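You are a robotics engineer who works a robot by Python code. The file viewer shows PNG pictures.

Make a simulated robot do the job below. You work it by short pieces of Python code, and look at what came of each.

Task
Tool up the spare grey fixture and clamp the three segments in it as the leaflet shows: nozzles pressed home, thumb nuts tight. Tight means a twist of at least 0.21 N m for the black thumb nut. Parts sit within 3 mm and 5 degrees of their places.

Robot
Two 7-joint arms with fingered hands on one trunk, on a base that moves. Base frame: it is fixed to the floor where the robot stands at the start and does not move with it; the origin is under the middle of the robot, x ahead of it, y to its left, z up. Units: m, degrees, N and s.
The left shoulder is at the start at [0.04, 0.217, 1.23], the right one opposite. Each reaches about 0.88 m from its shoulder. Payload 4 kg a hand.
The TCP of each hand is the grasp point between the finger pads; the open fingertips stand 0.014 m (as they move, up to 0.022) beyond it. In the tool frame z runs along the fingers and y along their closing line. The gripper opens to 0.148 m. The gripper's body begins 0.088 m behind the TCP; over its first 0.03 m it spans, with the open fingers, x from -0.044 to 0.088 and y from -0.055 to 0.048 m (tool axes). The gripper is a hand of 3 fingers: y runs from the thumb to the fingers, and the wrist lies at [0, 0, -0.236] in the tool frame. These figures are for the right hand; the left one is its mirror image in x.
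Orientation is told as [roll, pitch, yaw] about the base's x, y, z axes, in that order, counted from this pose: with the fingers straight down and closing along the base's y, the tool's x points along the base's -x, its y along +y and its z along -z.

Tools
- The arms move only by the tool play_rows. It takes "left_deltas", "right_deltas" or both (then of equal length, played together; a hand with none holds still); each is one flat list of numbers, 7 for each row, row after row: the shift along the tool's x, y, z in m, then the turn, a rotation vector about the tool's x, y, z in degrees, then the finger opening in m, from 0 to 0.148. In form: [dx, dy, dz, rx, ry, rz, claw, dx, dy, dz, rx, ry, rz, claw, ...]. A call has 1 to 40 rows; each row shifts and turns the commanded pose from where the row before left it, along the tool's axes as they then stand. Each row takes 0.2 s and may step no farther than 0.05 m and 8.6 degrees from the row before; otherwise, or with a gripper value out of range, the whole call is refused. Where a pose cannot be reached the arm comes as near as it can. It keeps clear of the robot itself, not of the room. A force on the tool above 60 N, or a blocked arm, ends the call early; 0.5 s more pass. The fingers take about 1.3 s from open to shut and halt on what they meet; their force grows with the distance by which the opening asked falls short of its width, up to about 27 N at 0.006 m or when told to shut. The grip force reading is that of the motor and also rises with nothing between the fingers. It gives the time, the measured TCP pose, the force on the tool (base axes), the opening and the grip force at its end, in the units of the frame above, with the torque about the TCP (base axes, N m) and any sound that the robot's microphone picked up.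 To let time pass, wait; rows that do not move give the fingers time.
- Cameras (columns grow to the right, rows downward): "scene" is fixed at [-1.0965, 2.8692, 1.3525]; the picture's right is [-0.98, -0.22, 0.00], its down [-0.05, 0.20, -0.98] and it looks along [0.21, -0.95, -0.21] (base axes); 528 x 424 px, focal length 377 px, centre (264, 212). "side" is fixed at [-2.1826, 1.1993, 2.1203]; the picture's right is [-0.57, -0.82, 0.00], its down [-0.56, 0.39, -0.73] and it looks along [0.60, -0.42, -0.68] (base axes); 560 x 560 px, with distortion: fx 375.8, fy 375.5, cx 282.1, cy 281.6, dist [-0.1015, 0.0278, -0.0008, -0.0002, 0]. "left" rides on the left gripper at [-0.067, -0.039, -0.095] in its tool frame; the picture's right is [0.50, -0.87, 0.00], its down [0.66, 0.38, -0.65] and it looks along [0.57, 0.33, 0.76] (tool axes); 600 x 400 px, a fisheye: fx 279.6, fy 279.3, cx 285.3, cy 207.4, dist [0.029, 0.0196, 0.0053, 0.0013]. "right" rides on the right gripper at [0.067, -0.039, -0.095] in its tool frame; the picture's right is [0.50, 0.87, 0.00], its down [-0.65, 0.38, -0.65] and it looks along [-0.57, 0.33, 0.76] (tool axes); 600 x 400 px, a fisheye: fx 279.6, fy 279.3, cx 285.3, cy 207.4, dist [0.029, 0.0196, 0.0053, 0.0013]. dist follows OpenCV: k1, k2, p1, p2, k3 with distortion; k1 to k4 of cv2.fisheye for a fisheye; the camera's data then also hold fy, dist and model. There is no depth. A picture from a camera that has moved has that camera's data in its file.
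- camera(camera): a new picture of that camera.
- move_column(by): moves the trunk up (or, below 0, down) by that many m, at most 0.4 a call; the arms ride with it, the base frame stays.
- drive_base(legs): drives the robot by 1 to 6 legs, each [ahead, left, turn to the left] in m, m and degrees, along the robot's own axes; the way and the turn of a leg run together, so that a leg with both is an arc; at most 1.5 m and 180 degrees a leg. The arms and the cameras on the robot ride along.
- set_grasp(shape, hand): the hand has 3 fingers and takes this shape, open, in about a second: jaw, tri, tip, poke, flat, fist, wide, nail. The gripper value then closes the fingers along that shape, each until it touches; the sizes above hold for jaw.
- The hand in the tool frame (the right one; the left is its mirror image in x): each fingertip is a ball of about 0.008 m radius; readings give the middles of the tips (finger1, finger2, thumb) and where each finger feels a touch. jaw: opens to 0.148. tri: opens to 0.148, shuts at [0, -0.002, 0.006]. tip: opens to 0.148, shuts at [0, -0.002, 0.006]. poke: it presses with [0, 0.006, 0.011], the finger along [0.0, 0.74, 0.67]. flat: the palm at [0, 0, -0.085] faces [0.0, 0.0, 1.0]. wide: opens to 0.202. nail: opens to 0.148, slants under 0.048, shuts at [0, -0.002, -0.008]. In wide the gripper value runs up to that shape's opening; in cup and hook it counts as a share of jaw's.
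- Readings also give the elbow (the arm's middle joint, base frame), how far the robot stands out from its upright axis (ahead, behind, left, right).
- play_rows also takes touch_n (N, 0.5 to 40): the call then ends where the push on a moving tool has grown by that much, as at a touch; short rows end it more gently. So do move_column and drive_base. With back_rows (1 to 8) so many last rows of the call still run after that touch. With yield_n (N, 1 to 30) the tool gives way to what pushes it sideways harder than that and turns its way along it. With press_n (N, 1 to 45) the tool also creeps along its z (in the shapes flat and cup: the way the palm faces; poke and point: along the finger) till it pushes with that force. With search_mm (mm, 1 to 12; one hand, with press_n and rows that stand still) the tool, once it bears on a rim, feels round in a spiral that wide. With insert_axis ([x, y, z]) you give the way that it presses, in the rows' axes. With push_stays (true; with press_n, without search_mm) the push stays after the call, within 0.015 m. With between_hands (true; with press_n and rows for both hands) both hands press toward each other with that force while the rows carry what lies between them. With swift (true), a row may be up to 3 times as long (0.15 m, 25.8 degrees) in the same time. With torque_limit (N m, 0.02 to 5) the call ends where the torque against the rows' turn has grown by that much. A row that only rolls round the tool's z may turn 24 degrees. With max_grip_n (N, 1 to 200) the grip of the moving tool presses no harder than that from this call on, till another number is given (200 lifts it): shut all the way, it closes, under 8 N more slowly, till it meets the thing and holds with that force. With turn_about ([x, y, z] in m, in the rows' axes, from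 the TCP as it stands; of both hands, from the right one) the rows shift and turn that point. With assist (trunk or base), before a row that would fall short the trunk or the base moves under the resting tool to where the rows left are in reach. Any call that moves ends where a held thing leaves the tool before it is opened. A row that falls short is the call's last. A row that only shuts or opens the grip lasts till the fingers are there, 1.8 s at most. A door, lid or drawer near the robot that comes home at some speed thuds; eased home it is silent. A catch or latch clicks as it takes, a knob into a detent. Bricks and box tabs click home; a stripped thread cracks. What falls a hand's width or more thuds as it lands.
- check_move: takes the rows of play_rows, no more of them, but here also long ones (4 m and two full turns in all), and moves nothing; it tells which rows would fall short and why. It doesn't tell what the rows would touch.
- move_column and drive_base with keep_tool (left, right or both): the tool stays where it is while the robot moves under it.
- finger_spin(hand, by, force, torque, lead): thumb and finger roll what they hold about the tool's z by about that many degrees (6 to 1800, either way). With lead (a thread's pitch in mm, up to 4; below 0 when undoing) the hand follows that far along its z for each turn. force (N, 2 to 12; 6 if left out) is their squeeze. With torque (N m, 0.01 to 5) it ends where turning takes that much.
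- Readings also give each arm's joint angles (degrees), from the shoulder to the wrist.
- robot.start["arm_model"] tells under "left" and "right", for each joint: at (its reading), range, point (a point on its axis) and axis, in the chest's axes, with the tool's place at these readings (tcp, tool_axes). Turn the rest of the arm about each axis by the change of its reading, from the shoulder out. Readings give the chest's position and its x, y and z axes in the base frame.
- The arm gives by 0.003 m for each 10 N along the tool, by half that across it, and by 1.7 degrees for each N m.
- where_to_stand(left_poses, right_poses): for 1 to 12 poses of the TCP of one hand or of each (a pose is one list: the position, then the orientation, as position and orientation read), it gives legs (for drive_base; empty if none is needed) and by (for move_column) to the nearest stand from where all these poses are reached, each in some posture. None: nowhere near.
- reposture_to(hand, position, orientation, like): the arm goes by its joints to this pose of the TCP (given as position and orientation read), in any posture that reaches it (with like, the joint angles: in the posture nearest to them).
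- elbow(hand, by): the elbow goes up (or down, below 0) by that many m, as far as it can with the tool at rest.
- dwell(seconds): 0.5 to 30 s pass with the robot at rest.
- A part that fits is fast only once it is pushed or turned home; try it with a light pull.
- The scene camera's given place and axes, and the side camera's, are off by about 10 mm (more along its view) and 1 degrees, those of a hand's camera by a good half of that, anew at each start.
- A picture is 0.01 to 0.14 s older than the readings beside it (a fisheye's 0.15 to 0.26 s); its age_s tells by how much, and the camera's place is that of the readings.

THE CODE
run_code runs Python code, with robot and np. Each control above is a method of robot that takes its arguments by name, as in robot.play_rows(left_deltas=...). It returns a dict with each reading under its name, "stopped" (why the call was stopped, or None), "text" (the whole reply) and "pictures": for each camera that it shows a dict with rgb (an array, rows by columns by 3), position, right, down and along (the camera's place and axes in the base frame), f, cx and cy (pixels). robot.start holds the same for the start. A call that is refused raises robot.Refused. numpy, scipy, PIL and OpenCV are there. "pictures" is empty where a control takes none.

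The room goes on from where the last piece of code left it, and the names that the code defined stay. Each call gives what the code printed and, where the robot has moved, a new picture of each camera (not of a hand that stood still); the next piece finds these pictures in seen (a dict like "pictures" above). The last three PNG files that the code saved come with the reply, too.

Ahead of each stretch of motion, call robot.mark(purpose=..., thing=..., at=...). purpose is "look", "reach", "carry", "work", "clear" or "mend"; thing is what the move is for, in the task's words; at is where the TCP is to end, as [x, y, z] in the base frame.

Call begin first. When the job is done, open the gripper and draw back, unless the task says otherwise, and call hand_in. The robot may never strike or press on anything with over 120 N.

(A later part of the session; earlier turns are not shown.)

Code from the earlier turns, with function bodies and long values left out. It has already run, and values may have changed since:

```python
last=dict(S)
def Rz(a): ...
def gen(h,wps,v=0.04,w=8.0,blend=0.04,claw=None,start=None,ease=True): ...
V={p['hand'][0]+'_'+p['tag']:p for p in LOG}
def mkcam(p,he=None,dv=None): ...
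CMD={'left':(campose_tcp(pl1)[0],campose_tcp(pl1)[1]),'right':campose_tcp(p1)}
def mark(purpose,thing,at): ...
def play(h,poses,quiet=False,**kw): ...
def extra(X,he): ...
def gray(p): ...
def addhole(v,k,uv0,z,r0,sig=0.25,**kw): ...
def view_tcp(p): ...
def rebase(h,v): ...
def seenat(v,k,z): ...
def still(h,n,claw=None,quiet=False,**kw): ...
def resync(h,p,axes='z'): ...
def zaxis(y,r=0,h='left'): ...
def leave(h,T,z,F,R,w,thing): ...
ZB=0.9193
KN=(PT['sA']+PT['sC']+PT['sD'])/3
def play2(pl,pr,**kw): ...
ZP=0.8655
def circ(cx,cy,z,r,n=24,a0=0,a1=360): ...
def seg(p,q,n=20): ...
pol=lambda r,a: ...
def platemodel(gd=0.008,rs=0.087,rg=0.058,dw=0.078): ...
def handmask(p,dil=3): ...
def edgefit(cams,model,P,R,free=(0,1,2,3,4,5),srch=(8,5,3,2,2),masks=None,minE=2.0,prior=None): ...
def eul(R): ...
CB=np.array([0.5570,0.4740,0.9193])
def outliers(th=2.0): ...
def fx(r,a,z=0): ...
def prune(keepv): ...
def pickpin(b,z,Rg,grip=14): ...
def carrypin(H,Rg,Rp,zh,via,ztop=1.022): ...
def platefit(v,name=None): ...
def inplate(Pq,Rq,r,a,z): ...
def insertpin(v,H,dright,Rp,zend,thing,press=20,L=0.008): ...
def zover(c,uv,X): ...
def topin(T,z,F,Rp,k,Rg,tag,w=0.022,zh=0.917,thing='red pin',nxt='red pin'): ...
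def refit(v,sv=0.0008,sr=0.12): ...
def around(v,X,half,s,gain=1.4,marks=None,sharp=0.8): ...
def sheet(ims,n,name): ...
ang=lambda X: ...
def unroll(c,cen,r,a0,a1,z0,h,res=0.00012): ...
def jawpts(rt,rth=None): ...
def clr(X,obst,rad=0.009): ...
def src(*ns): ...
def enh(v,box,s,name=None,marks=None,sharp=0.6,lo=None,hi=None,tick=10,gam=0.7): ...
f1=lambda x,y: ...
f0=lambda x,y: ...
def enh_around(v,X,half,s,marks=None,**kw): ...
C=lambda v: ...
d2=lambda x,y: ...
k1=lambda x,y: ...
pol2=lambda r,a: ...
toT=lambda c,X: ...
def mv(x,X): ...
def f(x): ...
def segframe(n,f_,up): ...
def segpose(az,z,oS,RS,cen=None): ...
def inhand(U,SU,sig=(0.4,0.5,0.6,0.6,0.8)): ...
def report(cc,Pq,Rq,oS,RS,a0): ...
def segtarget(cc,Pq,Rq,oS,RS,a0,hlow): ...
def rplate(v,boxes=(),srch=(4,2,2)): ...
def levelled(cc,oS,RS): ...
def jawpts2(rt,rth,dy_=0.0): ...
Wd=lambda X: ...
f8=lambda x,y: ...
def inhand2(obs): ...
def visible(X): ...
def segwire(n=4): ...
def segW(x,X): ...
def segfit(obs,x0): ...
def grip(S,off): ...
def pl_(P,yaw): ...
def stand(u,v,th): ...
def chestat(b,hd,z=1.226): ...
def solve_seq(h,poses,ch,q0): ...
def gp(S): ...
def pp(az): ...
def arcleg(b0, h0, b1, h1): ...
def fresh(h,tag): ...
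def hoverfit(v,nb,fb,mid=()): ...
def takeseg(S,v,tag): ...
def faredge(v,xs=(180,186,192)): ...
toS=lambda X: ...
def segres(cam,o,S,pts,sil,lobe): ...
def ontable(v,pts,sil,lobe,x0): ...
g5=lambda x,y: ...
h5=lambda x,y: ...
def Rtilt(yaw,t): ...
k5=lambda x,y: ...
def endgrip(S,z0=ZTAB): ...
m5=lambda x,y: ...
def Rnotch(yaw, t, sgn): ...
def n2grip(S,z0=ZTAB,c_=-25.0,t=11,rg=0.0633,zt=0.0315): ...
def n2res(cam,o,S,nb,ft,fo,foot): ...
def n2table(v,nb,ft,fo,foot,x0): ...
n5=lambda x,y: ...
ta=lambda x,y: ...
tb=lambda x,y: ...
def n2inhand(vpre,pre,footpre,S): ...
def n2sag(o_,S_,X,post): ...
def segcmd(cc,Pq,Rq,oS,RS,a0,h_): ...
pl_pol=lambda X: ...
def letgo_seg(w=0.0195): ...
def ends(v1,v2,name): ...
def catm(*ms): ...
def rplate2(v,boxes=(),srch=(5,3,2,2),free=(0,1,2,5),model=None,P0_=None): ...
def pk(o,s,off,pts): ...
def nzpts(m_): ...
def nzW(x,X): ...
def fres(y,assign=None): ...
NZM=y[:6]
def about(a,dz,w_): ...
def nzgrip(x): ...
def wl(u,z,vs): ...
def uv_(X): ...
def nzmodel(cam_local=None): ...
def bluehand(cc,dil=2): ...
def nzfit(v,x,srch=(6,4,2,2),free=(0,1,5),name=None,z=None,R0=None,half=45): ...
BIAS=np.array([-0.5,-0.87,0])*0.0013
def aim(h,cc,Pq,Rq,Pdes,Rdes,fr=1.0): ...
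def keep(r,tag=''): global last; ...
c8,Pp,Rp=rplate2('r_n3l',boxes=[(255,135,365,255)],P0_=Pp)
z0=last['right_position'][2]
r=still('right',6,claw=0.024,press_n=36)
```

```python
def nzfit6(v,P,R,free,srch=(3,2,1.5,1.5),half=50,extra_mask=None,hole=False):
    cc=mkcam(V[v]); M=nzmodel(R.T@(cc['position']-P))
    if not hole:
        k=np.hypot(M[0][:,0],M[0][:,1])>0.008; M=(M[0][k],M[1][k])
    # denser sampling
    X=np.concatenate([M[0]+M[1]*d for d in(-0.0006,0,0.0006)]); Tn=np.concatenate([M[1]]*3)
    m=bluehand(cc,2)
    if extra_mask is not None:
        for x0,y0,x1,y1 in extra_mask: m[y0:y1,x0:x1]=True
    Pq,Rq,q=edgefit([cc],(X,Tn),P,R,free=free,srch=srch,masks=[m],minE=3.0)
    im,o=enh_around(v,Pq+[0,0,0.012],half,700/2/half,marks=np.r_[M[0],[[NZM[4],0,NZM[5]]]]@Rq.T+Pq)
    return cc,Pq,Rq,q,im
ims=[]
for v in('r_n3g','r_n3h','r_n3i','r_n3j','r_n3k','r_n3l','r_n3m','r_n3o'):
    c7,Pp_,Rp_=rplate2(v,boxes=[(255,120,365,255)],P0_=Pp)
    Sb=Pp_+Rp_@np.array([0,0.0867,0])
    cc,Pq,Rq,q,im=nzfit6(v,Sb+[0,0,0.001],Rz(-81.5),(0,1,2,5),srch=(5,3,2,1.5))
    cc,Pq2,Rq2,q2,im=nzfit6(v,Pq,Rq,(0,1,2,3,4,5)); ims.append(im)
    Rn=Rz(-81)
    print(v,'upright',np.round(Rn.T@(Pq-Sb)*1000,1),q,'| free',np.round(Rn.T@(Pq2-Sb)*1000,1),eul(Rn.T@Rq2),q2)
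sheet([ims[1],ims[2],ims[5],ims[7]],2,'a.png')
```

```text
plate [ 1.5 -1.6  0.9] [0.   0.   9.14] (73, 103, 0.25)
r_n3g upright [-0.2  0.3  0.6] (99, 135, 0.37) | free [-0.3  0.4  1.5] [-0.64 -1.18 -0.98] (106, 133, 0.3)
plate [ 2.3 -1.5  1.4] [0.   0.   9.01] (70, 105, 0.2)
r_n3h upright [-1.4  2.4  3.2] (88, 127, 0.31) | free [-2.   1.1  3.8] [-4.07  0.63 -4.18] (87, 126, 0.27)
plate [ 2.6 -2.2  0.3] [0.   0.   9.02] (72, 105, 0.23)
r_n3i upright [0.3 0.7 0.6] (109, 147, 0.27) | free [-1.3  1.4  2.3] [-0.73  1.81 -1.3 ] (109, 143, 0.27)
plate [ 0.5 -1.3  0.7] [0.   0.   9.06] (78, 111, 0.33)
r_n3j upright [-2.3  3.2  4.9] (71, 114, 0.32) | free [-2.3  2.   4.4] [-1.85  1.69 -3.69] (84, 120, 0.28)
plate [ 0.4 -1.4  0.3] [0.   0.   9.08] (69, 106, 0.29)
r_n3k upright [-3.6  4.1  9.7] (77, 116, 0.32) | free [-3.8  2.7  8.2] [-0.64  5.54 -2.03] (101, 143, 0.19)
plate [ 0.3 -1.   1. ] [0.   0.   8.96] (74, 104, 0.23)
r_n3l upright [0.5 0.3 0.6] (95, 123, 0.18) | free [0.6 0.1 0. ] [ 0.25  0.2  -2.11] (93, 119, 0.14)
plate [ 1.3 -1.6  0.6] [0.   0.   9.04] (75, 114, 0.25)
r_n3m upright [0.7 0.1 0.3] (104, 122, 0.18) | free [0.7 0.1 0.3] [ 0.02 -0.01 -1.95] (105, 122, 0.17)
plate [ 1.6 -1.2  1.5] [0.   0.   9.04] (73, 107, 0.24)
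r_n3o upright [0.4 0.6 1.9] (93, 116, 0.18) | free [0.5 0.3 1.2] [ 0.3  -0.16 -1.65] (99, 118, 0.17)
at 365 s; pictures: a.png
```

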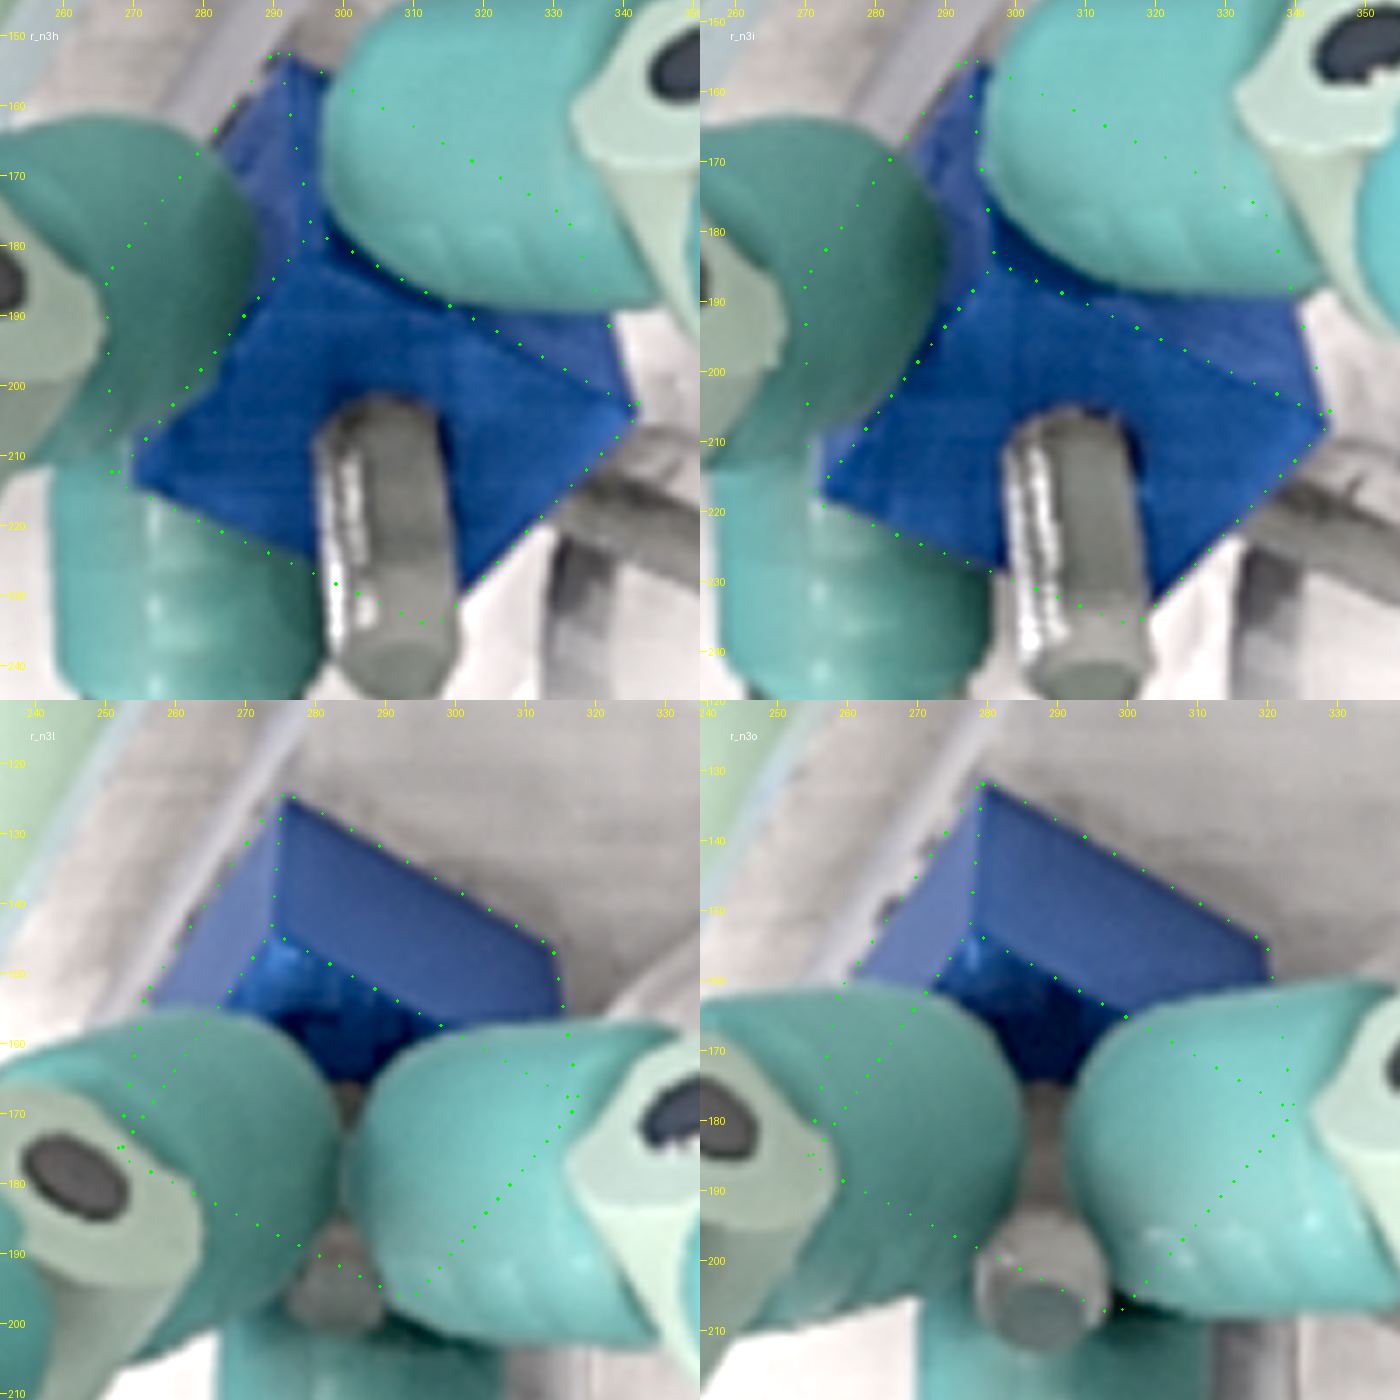

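```python
z0=last['right_position'][2]
r=still('right',8,claw=0.031,press_n=45); print(r['right_fingertips'],'sunk',z0-r['right_position'][2])
fresh('right','n3p'); print(last['right_mean force'],last['right_touch'])
enh('r_n3p',(200,100,400,260),6,'a.png');
```

```text
t=367.6 right pos=[0.5419, 0.5564, 0.9674] ori=[-0.5, 0.3, -171.1] F=[3.0, -10.6, 26.9] T=[-0.11, -0.02, 0.01] w=0.0795 g=27.3 | stopped: None | J [97.3, 40.9, -102.8, 111.8, -117.5, 96.3, 5.6] 
   right_mean force: [1.64, -2.94, 28.73] 
   right_touch: [[0.0025, 0.0029, 0.0029], [-0.0016, 0.0015, 0.0038], -] 
   right joints allow a turn about the tool's z of: [200.0, -180.0]
[[0.0067, 0.0047, -0.0017], [-0.0057, 0.0032, -0.0021], [-0.0006, -0.0442, 0.0087]] sunk 0.0023999999999999577
 look n3p cam-cmd mm [ 1.79 -6.68 -2.94] deg [ 0.23 -0.14  0.04] | read-cmd [-0.35 -7.04 -2.2 ] [ 0.23 -0.17  0.1 ]
[3.27, -15.25, 26.09] [[0.0015, -0.0018, 0.0011], [-0.0007, -0.0007, 0.0009], None]
at 368 s; pictures: scene, right, side, a.png
```

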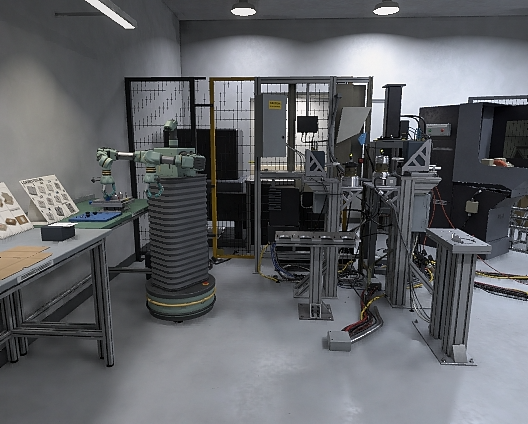

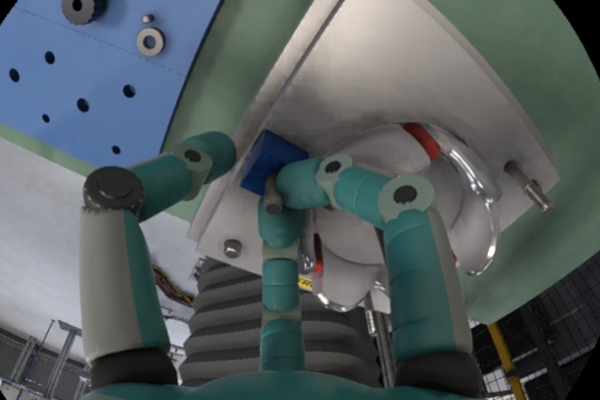

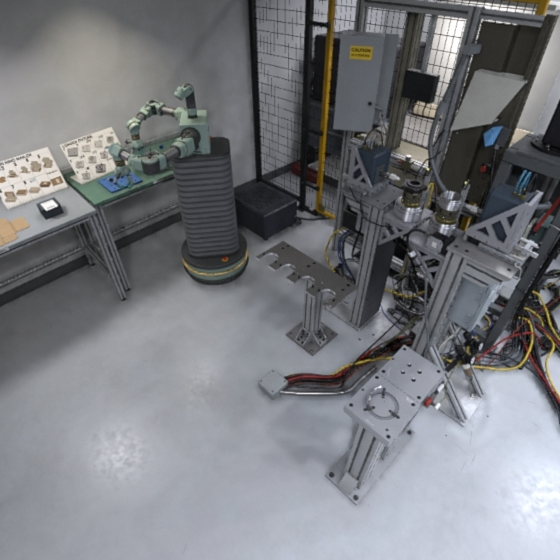

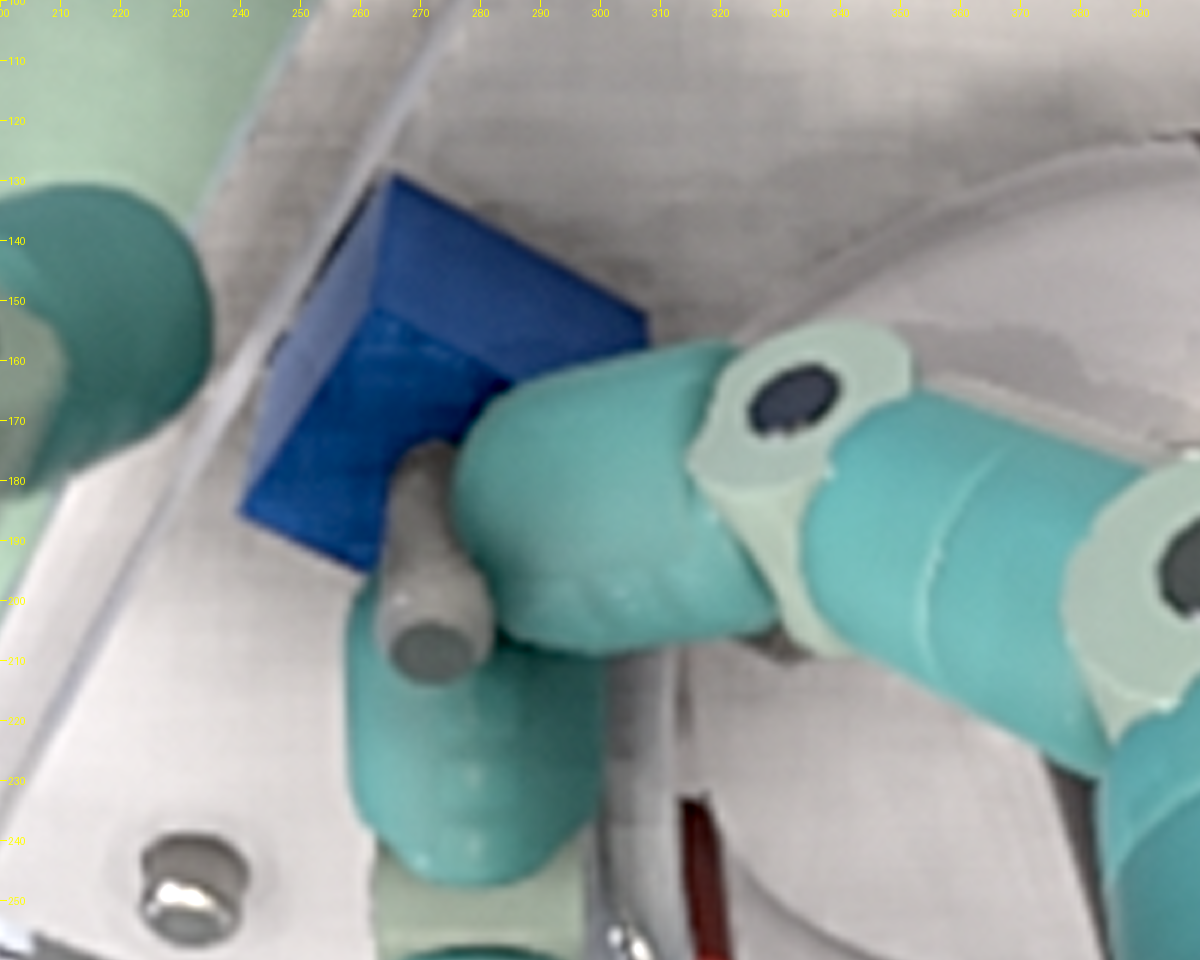

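```python
T,R=CMD['right']
mark('mend','blue nozzle',(0.5425,0.560,0.977))
r=play('right',[(T+[0,0,0.010],R,0.034),(T+[0,0,0.019],R,0.038),(T+[0,0,0.024],R,0.042),(T+[0,0,0.024],R,0.042),(T+[0,0,0.024],R,0.042)])
print(r['right_fingertips'])
fresh('right','n3q'); print(last['right_mean force'],last.get('right_touch'),last['right_gripper_width'])
c7,Pp,Rp=rplate2('r_n3q',boxes=[(245,110,345,215)],P0_=Pp)
Sb=Pp+Rp@np.array([0,0.0867,0])
cc,Pq,Rq,q,im=nzfit6('r_n3q',Sb,Rz(-82.5),(0,1,2,5),srch=(5,3,2,1.5))
Rn=Rz(-81); print('upright',np.round(Rn.T@(Pq-Sb)*1000,1),eul(Rn.T@Rq),q,'T',cc['T'])
enh('r_n3q',(220,100,400,240),7,'a.png');
```

```text
t=370.2 right pos=[0.5429, 0.5583, 0.976] ori=[-0.2, 0.2, -171.3] F=[-0.6, 1.1, 0.2] T=[0.0, 0.01, 0.0] w=0.0417 g=0.0 | stopped: None | J [98.6, 41.0, -102.4, 112.2, -116.7, 97.5, 5.3] 
   right_mean force: [0.11, -0.53, -0.1] 
   right joints allow a turn about the tool's z of: [200.0, -180.0]
[[0.0239, 0.0139, 0.0062], [-0.0252, 0.0142, 0.0059], [-0.0004, -0.0291, 0.0055]]
 look n3q cam-cmd mm [  0.59  -0.39 -16.13] deg [ 0.14 -0.11  0.09] | read-cmd [ -0.15  -0.54 -15.6 ] [ 0.23 -0.17  0.  ]
[-0.12, -0.13, 0.06] [[0.0015, -0.0018, 0.0011], [-0.0007, -0.0007, 0.0009], None] 0.0417
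plate [ 0.9 -0.8  0.8] [0.   0.   8.97] (74, 126, 0.39)
upright [ 1.  -0.1  0.3] [ 0.    0.   -1.18] (216, 278, 0.23) T [0.5433 0.5584 0.9755]
at 371 s; pictures: scene, right, side, a.png
```

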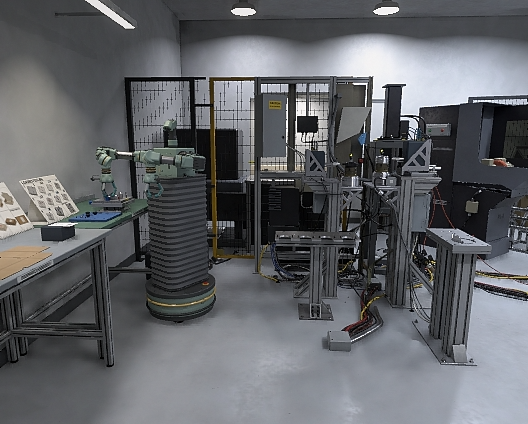

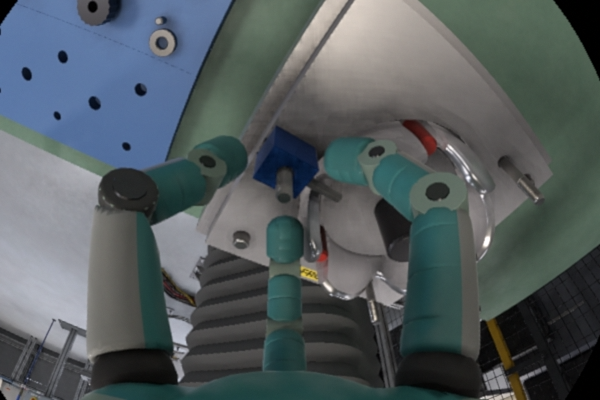

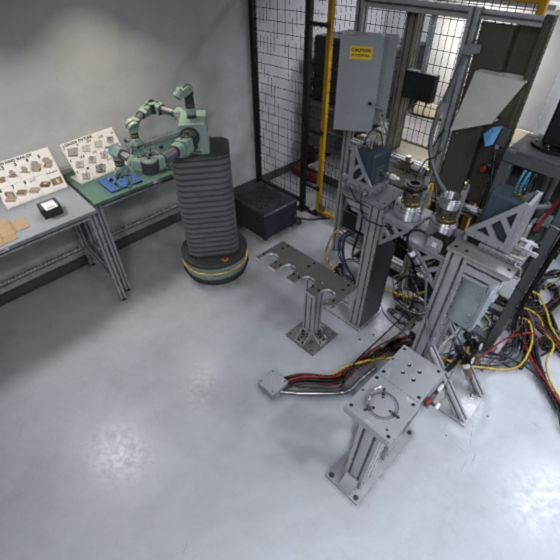

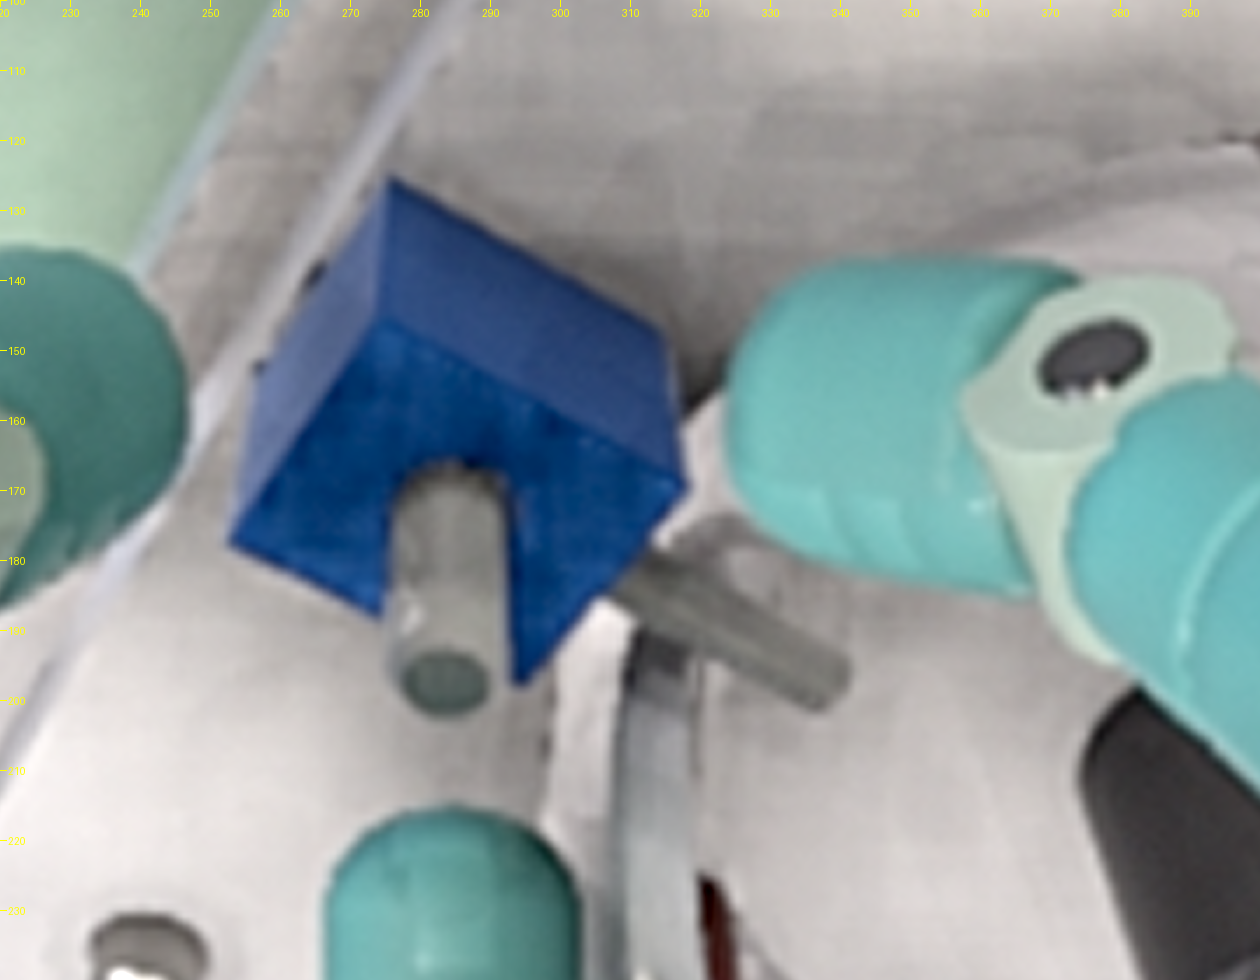

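```python
rebase('right','r_n3q'); T,R=CMD['right']
Rv=Rz(-0.9)@R
G=Pq+Rv@(BIAS*0.6+[0,-0.008,0])+[0,0,0.0245]-[0,0,Pq[2]-Sb[2]]
mark('mend','blue nozzle',G)
ps=gen('right',[(np.r_[G[:2],G[2]+0.008],Rv),(G,Rv)],v=0.006,blend=0.005,start=CMD['right'],claw=0.042)
r=play('right',[(a,b,0.042) for a,b,_ in ps],touch_n=5)
if not r['stopped']:
    r=still('right',3,claw=0.0,max_grip_n=27); print(r['right_fingertips'])
    fresh('right','n3r'); print(last['right_mean force'])
    enh('r_n3r',(230,120,410,260),7,'a.png');
```

```text
t=372.1 right pos=[0.5421, 0.5655, 0.9618] ori=[-0.1, 0.1, -171.9] F=[1.2, -0.2, 0.1] T=[0.02, 0.01, 0.0] w=0.0417 g=0.0 | stopped: None | J [96.7, 39.8, -102.7, 110.3, -117.6, 96.2, 5.9] 
   right joints allow a turn about the tool's z of: [200.0, -180.0]
t=374.6 right pos=[0.5414, 0.5666, 0.9607] ori=[-0.1, 0.2, -171.9] F=[-1.6, 2.8, 0.4] T=[-0.02, -0.01, -0.01] w=0.0167 g=27.0 | stopped: None | J [96.6, 39.8, -102.7, 110.4, -117.7, 96.1, 6.0] 
   right_mean force: [-0.5, 0.79, 0.27] 
   right_touch: [[0.0125, 0.0078, 0.0053], [-0.0106, 0.0066, 0.0051], [-0.0007, -0.005, 0.0037]] 
   right joints allow a turn about the tool's z of: [200.0, -180.0]
[[0.0159, 0.0077, 0.005], [-0.0149, 0.0066, 0.0052], [-0.0002, -0.0102, 0.0039]]
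 look n3r cam-cmd mm [ 0.65  0.52 -0.7 ] deg [ 0.07 -0.14  0.47] | read-cmd [-1.38  0.03  0.1 ] [ 0.13 -0.18  0.3 ]
[-1.33, 2.72, 0.16]
at 375 s; pictures: scene, right, side, a.png
```

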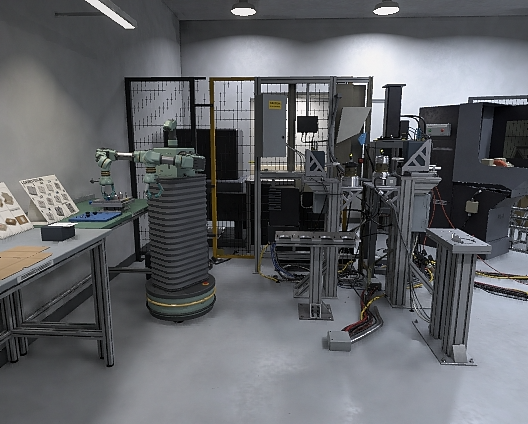

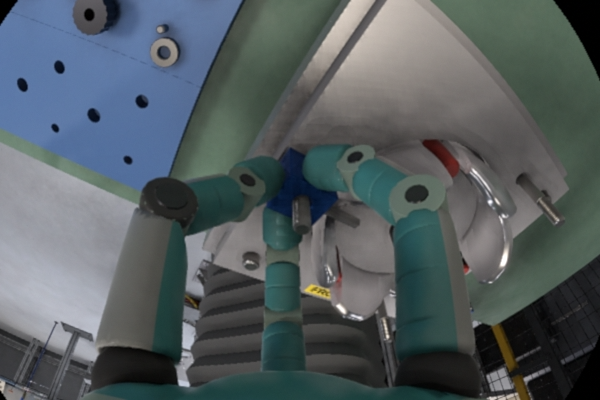

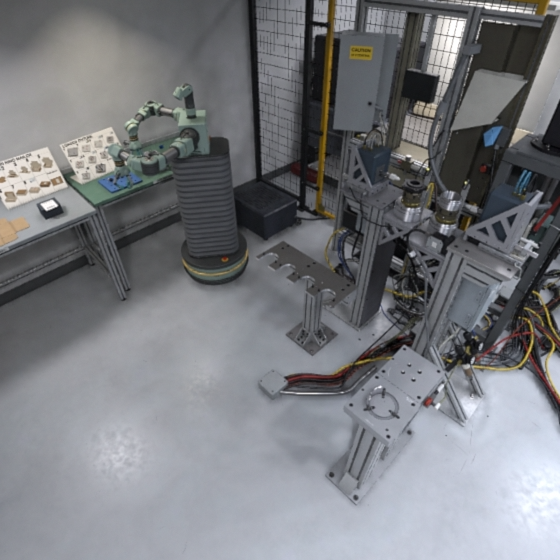

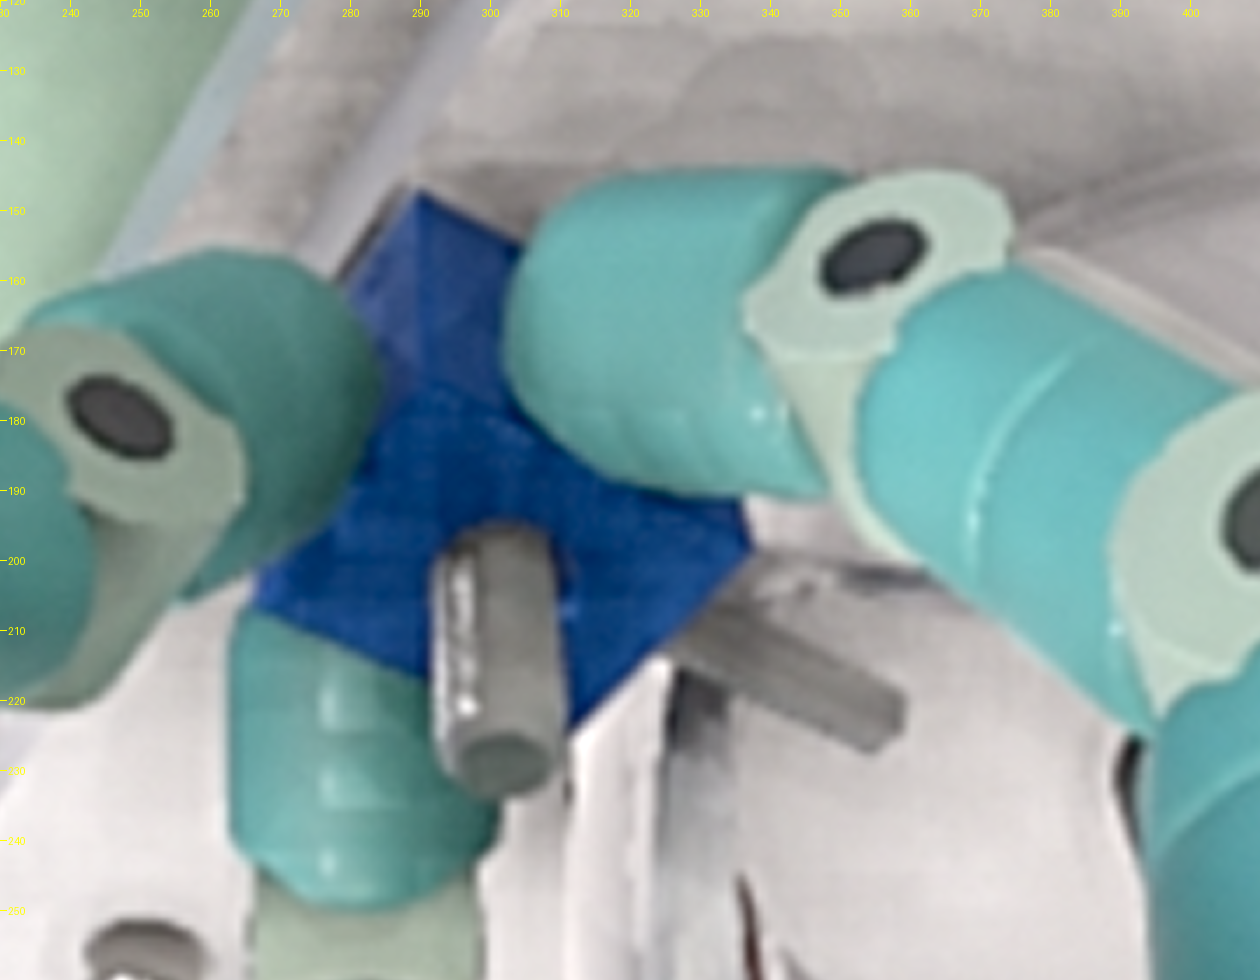

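```python
T,R=CMD['right']; T1=T+[-0.0005,0.0012,0.0]
mark('mend','blue nozzle',T1+[0,0,0.048])
ps=[(T1+[0,0,z],R,0.0) for z in (0.001,0.003,0.006,0.010,0.015,0.020,0.025,0.030,0.035,0.040,0.045,0.048)]
r=play('right',ps,touch_n=3.5)
fresh('right','n3s'); print(last['right_mean force'],last['right_fingertips'])
c7,Pp,Rp=rplate2('r_n3s',boxes=[(255,135,365,235)],P0_=Pp)
Sb=Pp+Rp@np.array([0,0.0867,0])
Pg=c7['T']+c7['RT']@np.array([0.001,0.0085,0.0235])
cc,Pq,Rq,q,im=nzfit6('r_n3s',Pg,Rz(-82),(0,1,2,5),srch=(5,3,2,1.5),hole=True)
cc,Pq,Rq,q,im=nzfit6('r_n3s',Pq,Rq,(0,1,2,3,4,5),hole=True); im.save('a.png')
Rn=Rz(-81); print('block',np.round(Rn.T@(Pq-Sb)*1000,1),eul(Rn.T@Rq),q,'in tool',np.round(cc['RT'].T@(Pq-cc['T'])*1000,1))
```

```text
t=378.1 right pos=[0.541, 0.5674, 1.0089] ori=[-0.1, 0.2, -171.9] F=[-0.7, 0.4, -0.1] T=[0.02, -0.01, 0.01] w=0.0162 g=18.9 | stopped: None | J [102.1, 39.8, -101.1, 110.1, -113.9, 100.7, 3.1] 
   right_touch: [[0.0117, 0.0092, 0.0056], [-0.0103, 0.0082, 0.0055], [0.0005, -0.0043, 0.0038]] 
   right joints allow a turn about the tool's z of: [200.0, -180.0]
 look n3s cam-cmd mm [ 0.01 -0.14  0.6 ] deg [ 0.07 -0.13  0.43] | read-cmd [-1.48 -0.37  0.5 ] [ 0.13 -0.18  0.3 ]
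[0.11, 0.19, -0.16] [[0.0176, 0.0085, 0.0046], [-0.0149, 0.0085, 0.0058], [0.0001, -0.0087, 0.0042]]
plate [ 0.7 -0.7  1.3] [0.   0.   8.99] (66, 96, 0.32)
block [ 1.   0.1 49.2] [-0.31  3.38 -1.62] (115, 180, 0.3) in tool [ 0.9  9.8 23.1]
at 379 s; pictures: scene, right, side, a.png
```

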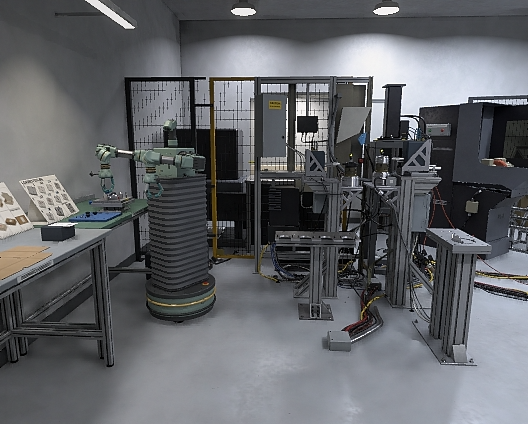

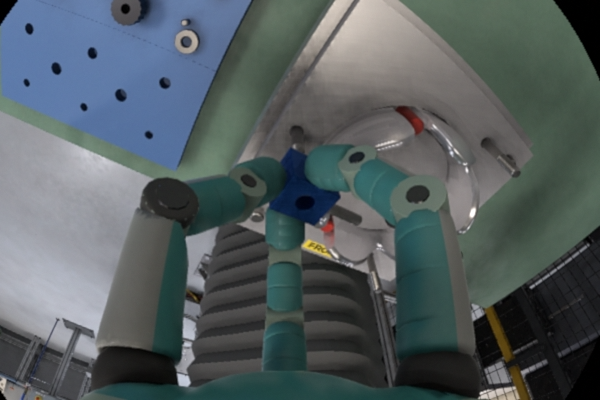

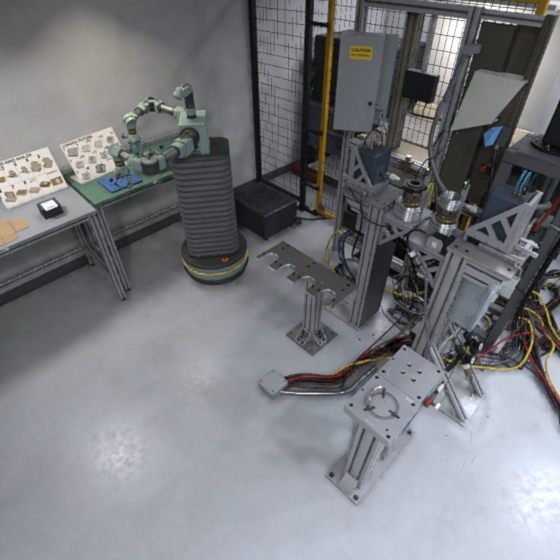

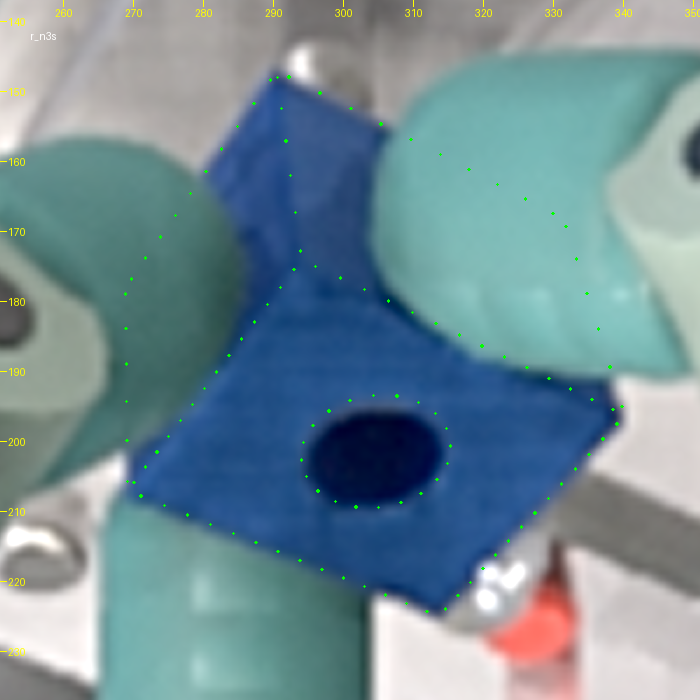

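```python
rebase('right','r_n3s')
S=Sb+Rn@np.array([0.0005,0.0001,0])
T1,R1=aim('right',cc,Pq,Rq,S+[0,0,0.047],Rz(-81.0),0.85)
T2=T1-[0,0,0.049]
mark('mend','blue nozzle',T2)
ps=[(T1,R1,0.0)]+[(T1+(T2-T1)*k/10,R1,0.0) for k in range(1,11)]
r=play('right',ps,touch_n=3)
print('z',r['right_position'][2])
fresh('right','n3t'); print(last['right_mean force'],last['right_fingertips'])
def seatfit(v,k,Pp0,boxes=[(255,135,365,255)],name='a.png',h='right'):
    c7,Pp,Rp=rplate2(v,boxes=boxes,P0_=Pp0)
    Sb=Pp+Rp@np.r_[pol2(0.0867,{1:90,2:330,3:210}[k]),0]; Rn=Rp@Rz({1:90,2:330,3:210}[k]+180)
    cc,Pq,Rq,q,im=nzfit6(v,Sb+Rn@[0.0005,0,0],Rn,(0,1,5),srch=(5,3,2,1.5))
    print(' on plate',np.round(Rn.T@(Pq-Sb)*1000,1),eul(Rn.T@Rq),q)
    cc,Pq2,Rq2,q,im=nzfit6(v,Pq,Rq,(0,1,2,3,4,5)); im.save(name)
    print(' free',np.round(Rn.T@(Pq2-Sb)*1000,1),eul(Rn.T@Rq2),q,'in tool',np.round(cc['RT'].T@(Pq-cc['T'])*1000,1))
    return cc,Pp,Sb,Rn,Pq,Rq
cc,Pp,Sb,Rn,Pq,Rq=seatfit('r_n3t',1,Pp)
```

```text
t=381.7 right pos=[0.5403, 0.5689, 0.9584] ori=[2.5, 0.3, -170.8] F=[-1.2, 1.7, 0.5] T=[0.02, 0.03, -0.02] w=0.0162 g=24.8 | stopped: stopped in row 11 (right hand): the force on the tool changed by as much as was asked; the commanded pose now lies on the row's line, as far along as the tool got | J [97.0, 37.9, -103.7, 107.8, -116.6, 97.9, 3.2] 
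   right_touch: [[0.0113, 0.0089, 0.0049], [-0.0104, 0.0083, 0.0046], [0.0001, -0.0034, 0.0038]] 
   right joints allow a turn about the tool's z of: [200.0, -180.0] 
   stopped in row 11 (right hand): the force on the tool changed by as much as was asked; the commanded pose now lies on the row's line, as far along as the tool got
z 0.9584
 look n3t cam-cmd mm [ 3.18 -0.32 -0.38] deg [ 0.08 -0.05  0.06] | read-cmd [ 0.  -0.3  0.2] [ 0.11 -0.08  0.  ]
[-1.09, 0.83, 0.54] [[0.0176, 0.0085, 0.0046], [-0.0149, 0.0085, 0.0058], [0.0001, -0.0087, 0.0042]]
plate [ 0.4 -1.   0.6] [0.   0.   9.02] (79, 102, 0.25)
 on plate [0.7 0.3 0. ] [0.   0.   1.06] (86, 132, 0.37)
 free [-1.3  1.5  2.7] [-0.72  1.07 -0.62] (102, 127, 0.22) in tool [ 0.9 10.  22.9]
at 382 s; pictures: scene, right, side, a.png
```

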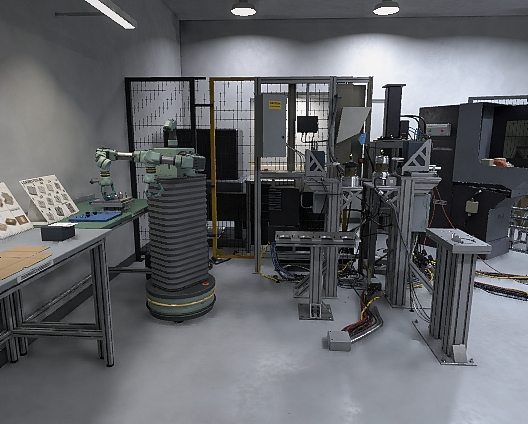

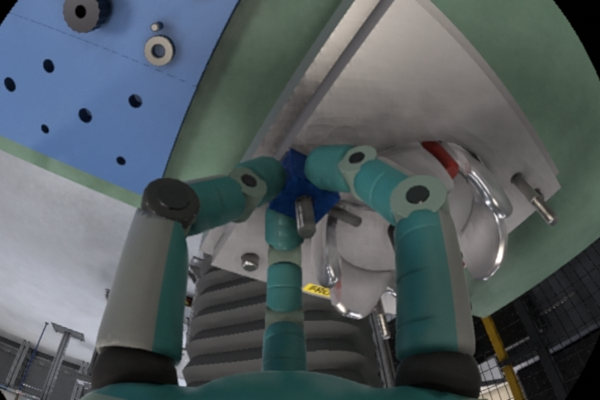

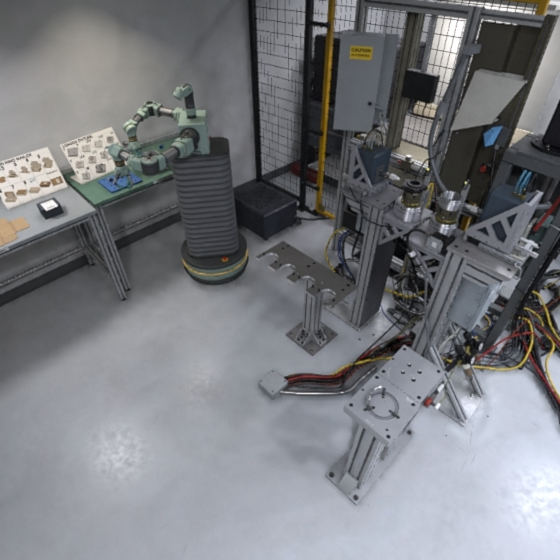

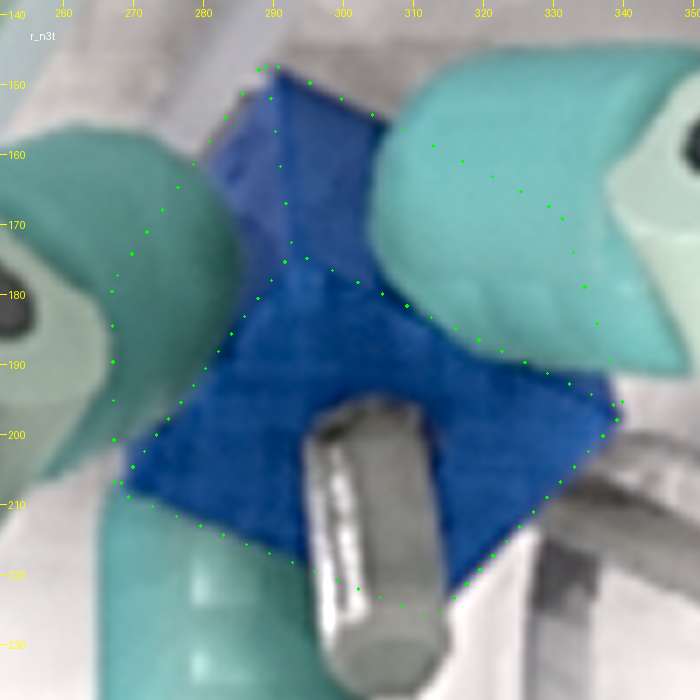

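```python
mark('work','blue nozzle',CMD['right'][0]-[0,0,0.003])
z0=last['right_position'][2]
r=still('right',9,claw=0.0,press_n=25); print(r['right_fingertips'],'sunk',z0-r['right_position'][2])
fresh('right','n3u'); print(last['right_mean force'],last['right_fingertips'])
_=seatfit('r_n3u',1,Pp)
```

```text
t=384.2 right pos=[0.5408, 0.5712, 0.9523] ori=[2.0, 0.8, -170.5] F=[-0.8, 6.3, 22.8] T=[-0.13, 0.0, -0.01] w=0.0190 g=26.7 | stopped: None | J [96.1, 37.6, -103.8, 107.2, -117.4, 97.0, 3.4] 
   right_mean force: [-1.41, 2.81, 16.82] 
   right_touch: [[0.0111, 0.0066, 0.0031], [-0.0099, 0.0042, 0.0038], [-0.0002, 0.0003, 0.0011]] 
   right joints allow a turn about the tool's z of: [200.0, -180.0]
[[0.0162, 0.0062, 0.003], [-0.0146, 0.0043, 0.0032], [0.0, -0.0051, 0.0016]] sunk 0.006299999999999972
 look n3u cam-cmd mm [ 2.62  4.06 -0.4 ] deg [ 0.49 -0.28  0.21] | read-cmd [ 0.43  2.65 -0.3 ] [ 0.57 -0.41  0.3 ]
[-1.65, 6.23, 23.08] [[0.0162, 0.0062, 0.003], [-0.0146, 0.0043, 0.0032], [0.0002, -0.0043, 0.0012]]
plate [ 1.5 -1.5  0.5] [0.   0.   9.09] (70, 106, 0.27)
 on plate [0.8 0.2 0. ] [ 0.    0.   -0.08] (93, 151, 0.37)
 free [-1.8  3.1  3. ] [ 2.07  1.5  -0.4 ] (102, 152, 0.24) in tool [ 0.3 14.3 16.8]
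at 385 s; pictures: scene, right, side, a.png
```

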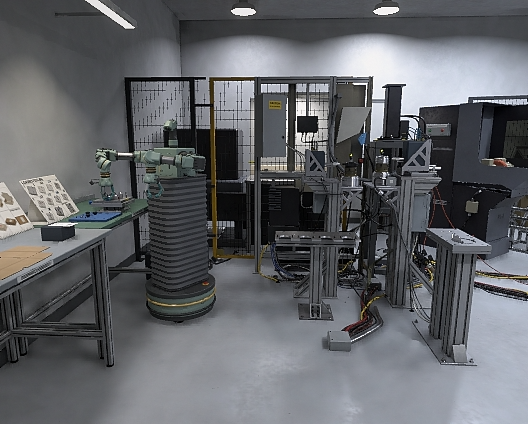

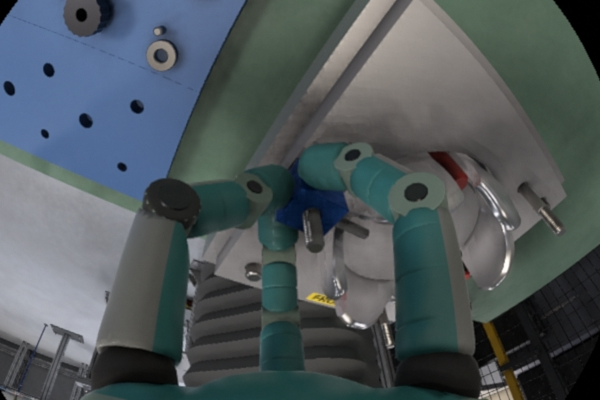

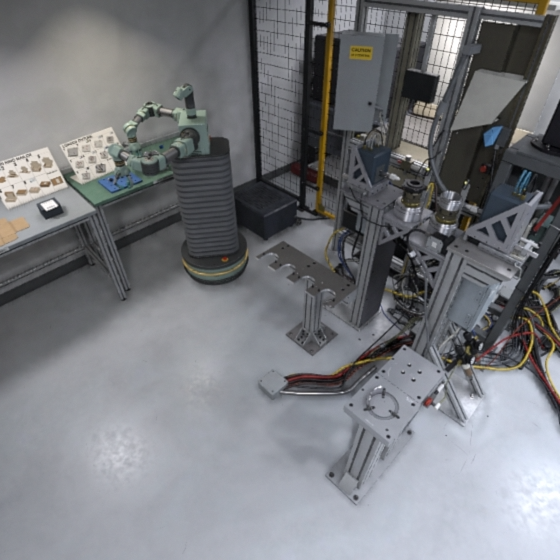

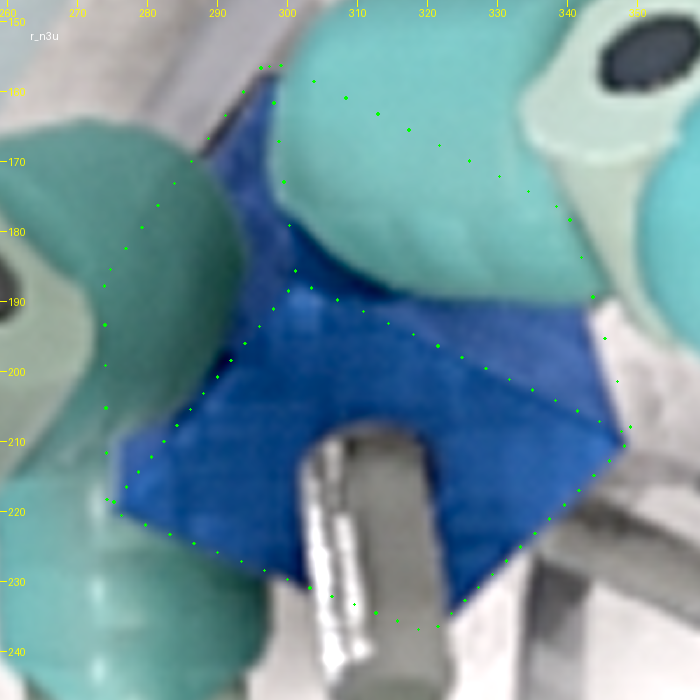

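```python
import linecache,re
ks=sorted([k for k in linecache.cache if re.match(r'code\d+$',k)],key=lambda k:int(k[4:]))
print(len(ks))
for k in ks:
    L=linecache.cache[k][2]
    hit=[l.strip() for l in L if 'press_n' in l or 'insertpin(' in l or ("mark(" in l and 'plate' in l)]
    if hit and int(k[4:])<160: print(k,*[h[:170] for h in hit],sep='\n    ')
print('ZB',ZB,'ZP',ZP,'CB',CB,'KN',KN)
```

```text
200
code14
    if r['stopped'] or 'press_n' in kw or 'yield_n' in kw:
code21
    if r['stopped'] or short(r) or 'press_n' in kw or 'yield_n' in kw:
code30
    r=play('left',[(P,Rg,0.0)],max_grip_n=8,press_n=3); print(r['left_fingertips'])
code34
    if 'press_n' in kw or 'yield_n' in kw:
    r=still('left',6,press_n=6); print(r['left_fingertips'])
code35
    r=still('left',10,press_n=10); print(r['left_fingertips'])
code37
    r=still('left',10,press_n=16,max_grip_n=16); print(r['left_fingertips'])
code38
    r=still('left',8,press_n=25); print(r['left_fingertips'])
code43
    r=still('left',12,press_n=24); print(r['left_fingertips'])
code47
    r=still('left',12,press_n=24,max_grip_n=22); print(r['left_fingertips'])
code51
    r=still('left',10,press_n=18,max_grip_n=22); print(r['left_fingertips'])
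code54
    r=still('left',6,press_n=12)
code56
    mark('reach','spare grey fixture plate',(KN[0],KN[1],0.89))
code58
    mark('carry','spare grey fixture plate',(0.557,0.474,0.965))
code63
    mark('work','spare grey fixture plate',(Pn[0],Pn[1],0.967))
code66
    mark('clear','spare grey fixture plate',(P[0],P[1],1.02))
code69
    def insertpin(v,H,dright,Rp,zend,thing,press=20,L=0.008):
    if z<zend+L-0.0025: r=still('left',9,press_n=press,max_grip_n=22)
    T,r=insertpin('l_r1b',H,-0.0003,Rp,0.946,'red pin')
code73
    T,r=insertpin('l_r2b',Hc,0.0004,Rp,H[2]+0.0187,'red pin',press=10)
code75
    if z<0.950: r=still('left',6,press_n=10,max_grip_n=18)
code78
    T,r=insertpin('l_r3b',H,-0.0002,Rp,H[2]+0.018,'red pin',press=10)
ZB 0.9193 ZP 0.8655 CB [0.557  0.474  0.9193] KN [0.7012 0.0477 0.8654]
at 385 s; pictures: none, as the robot has not moved
```

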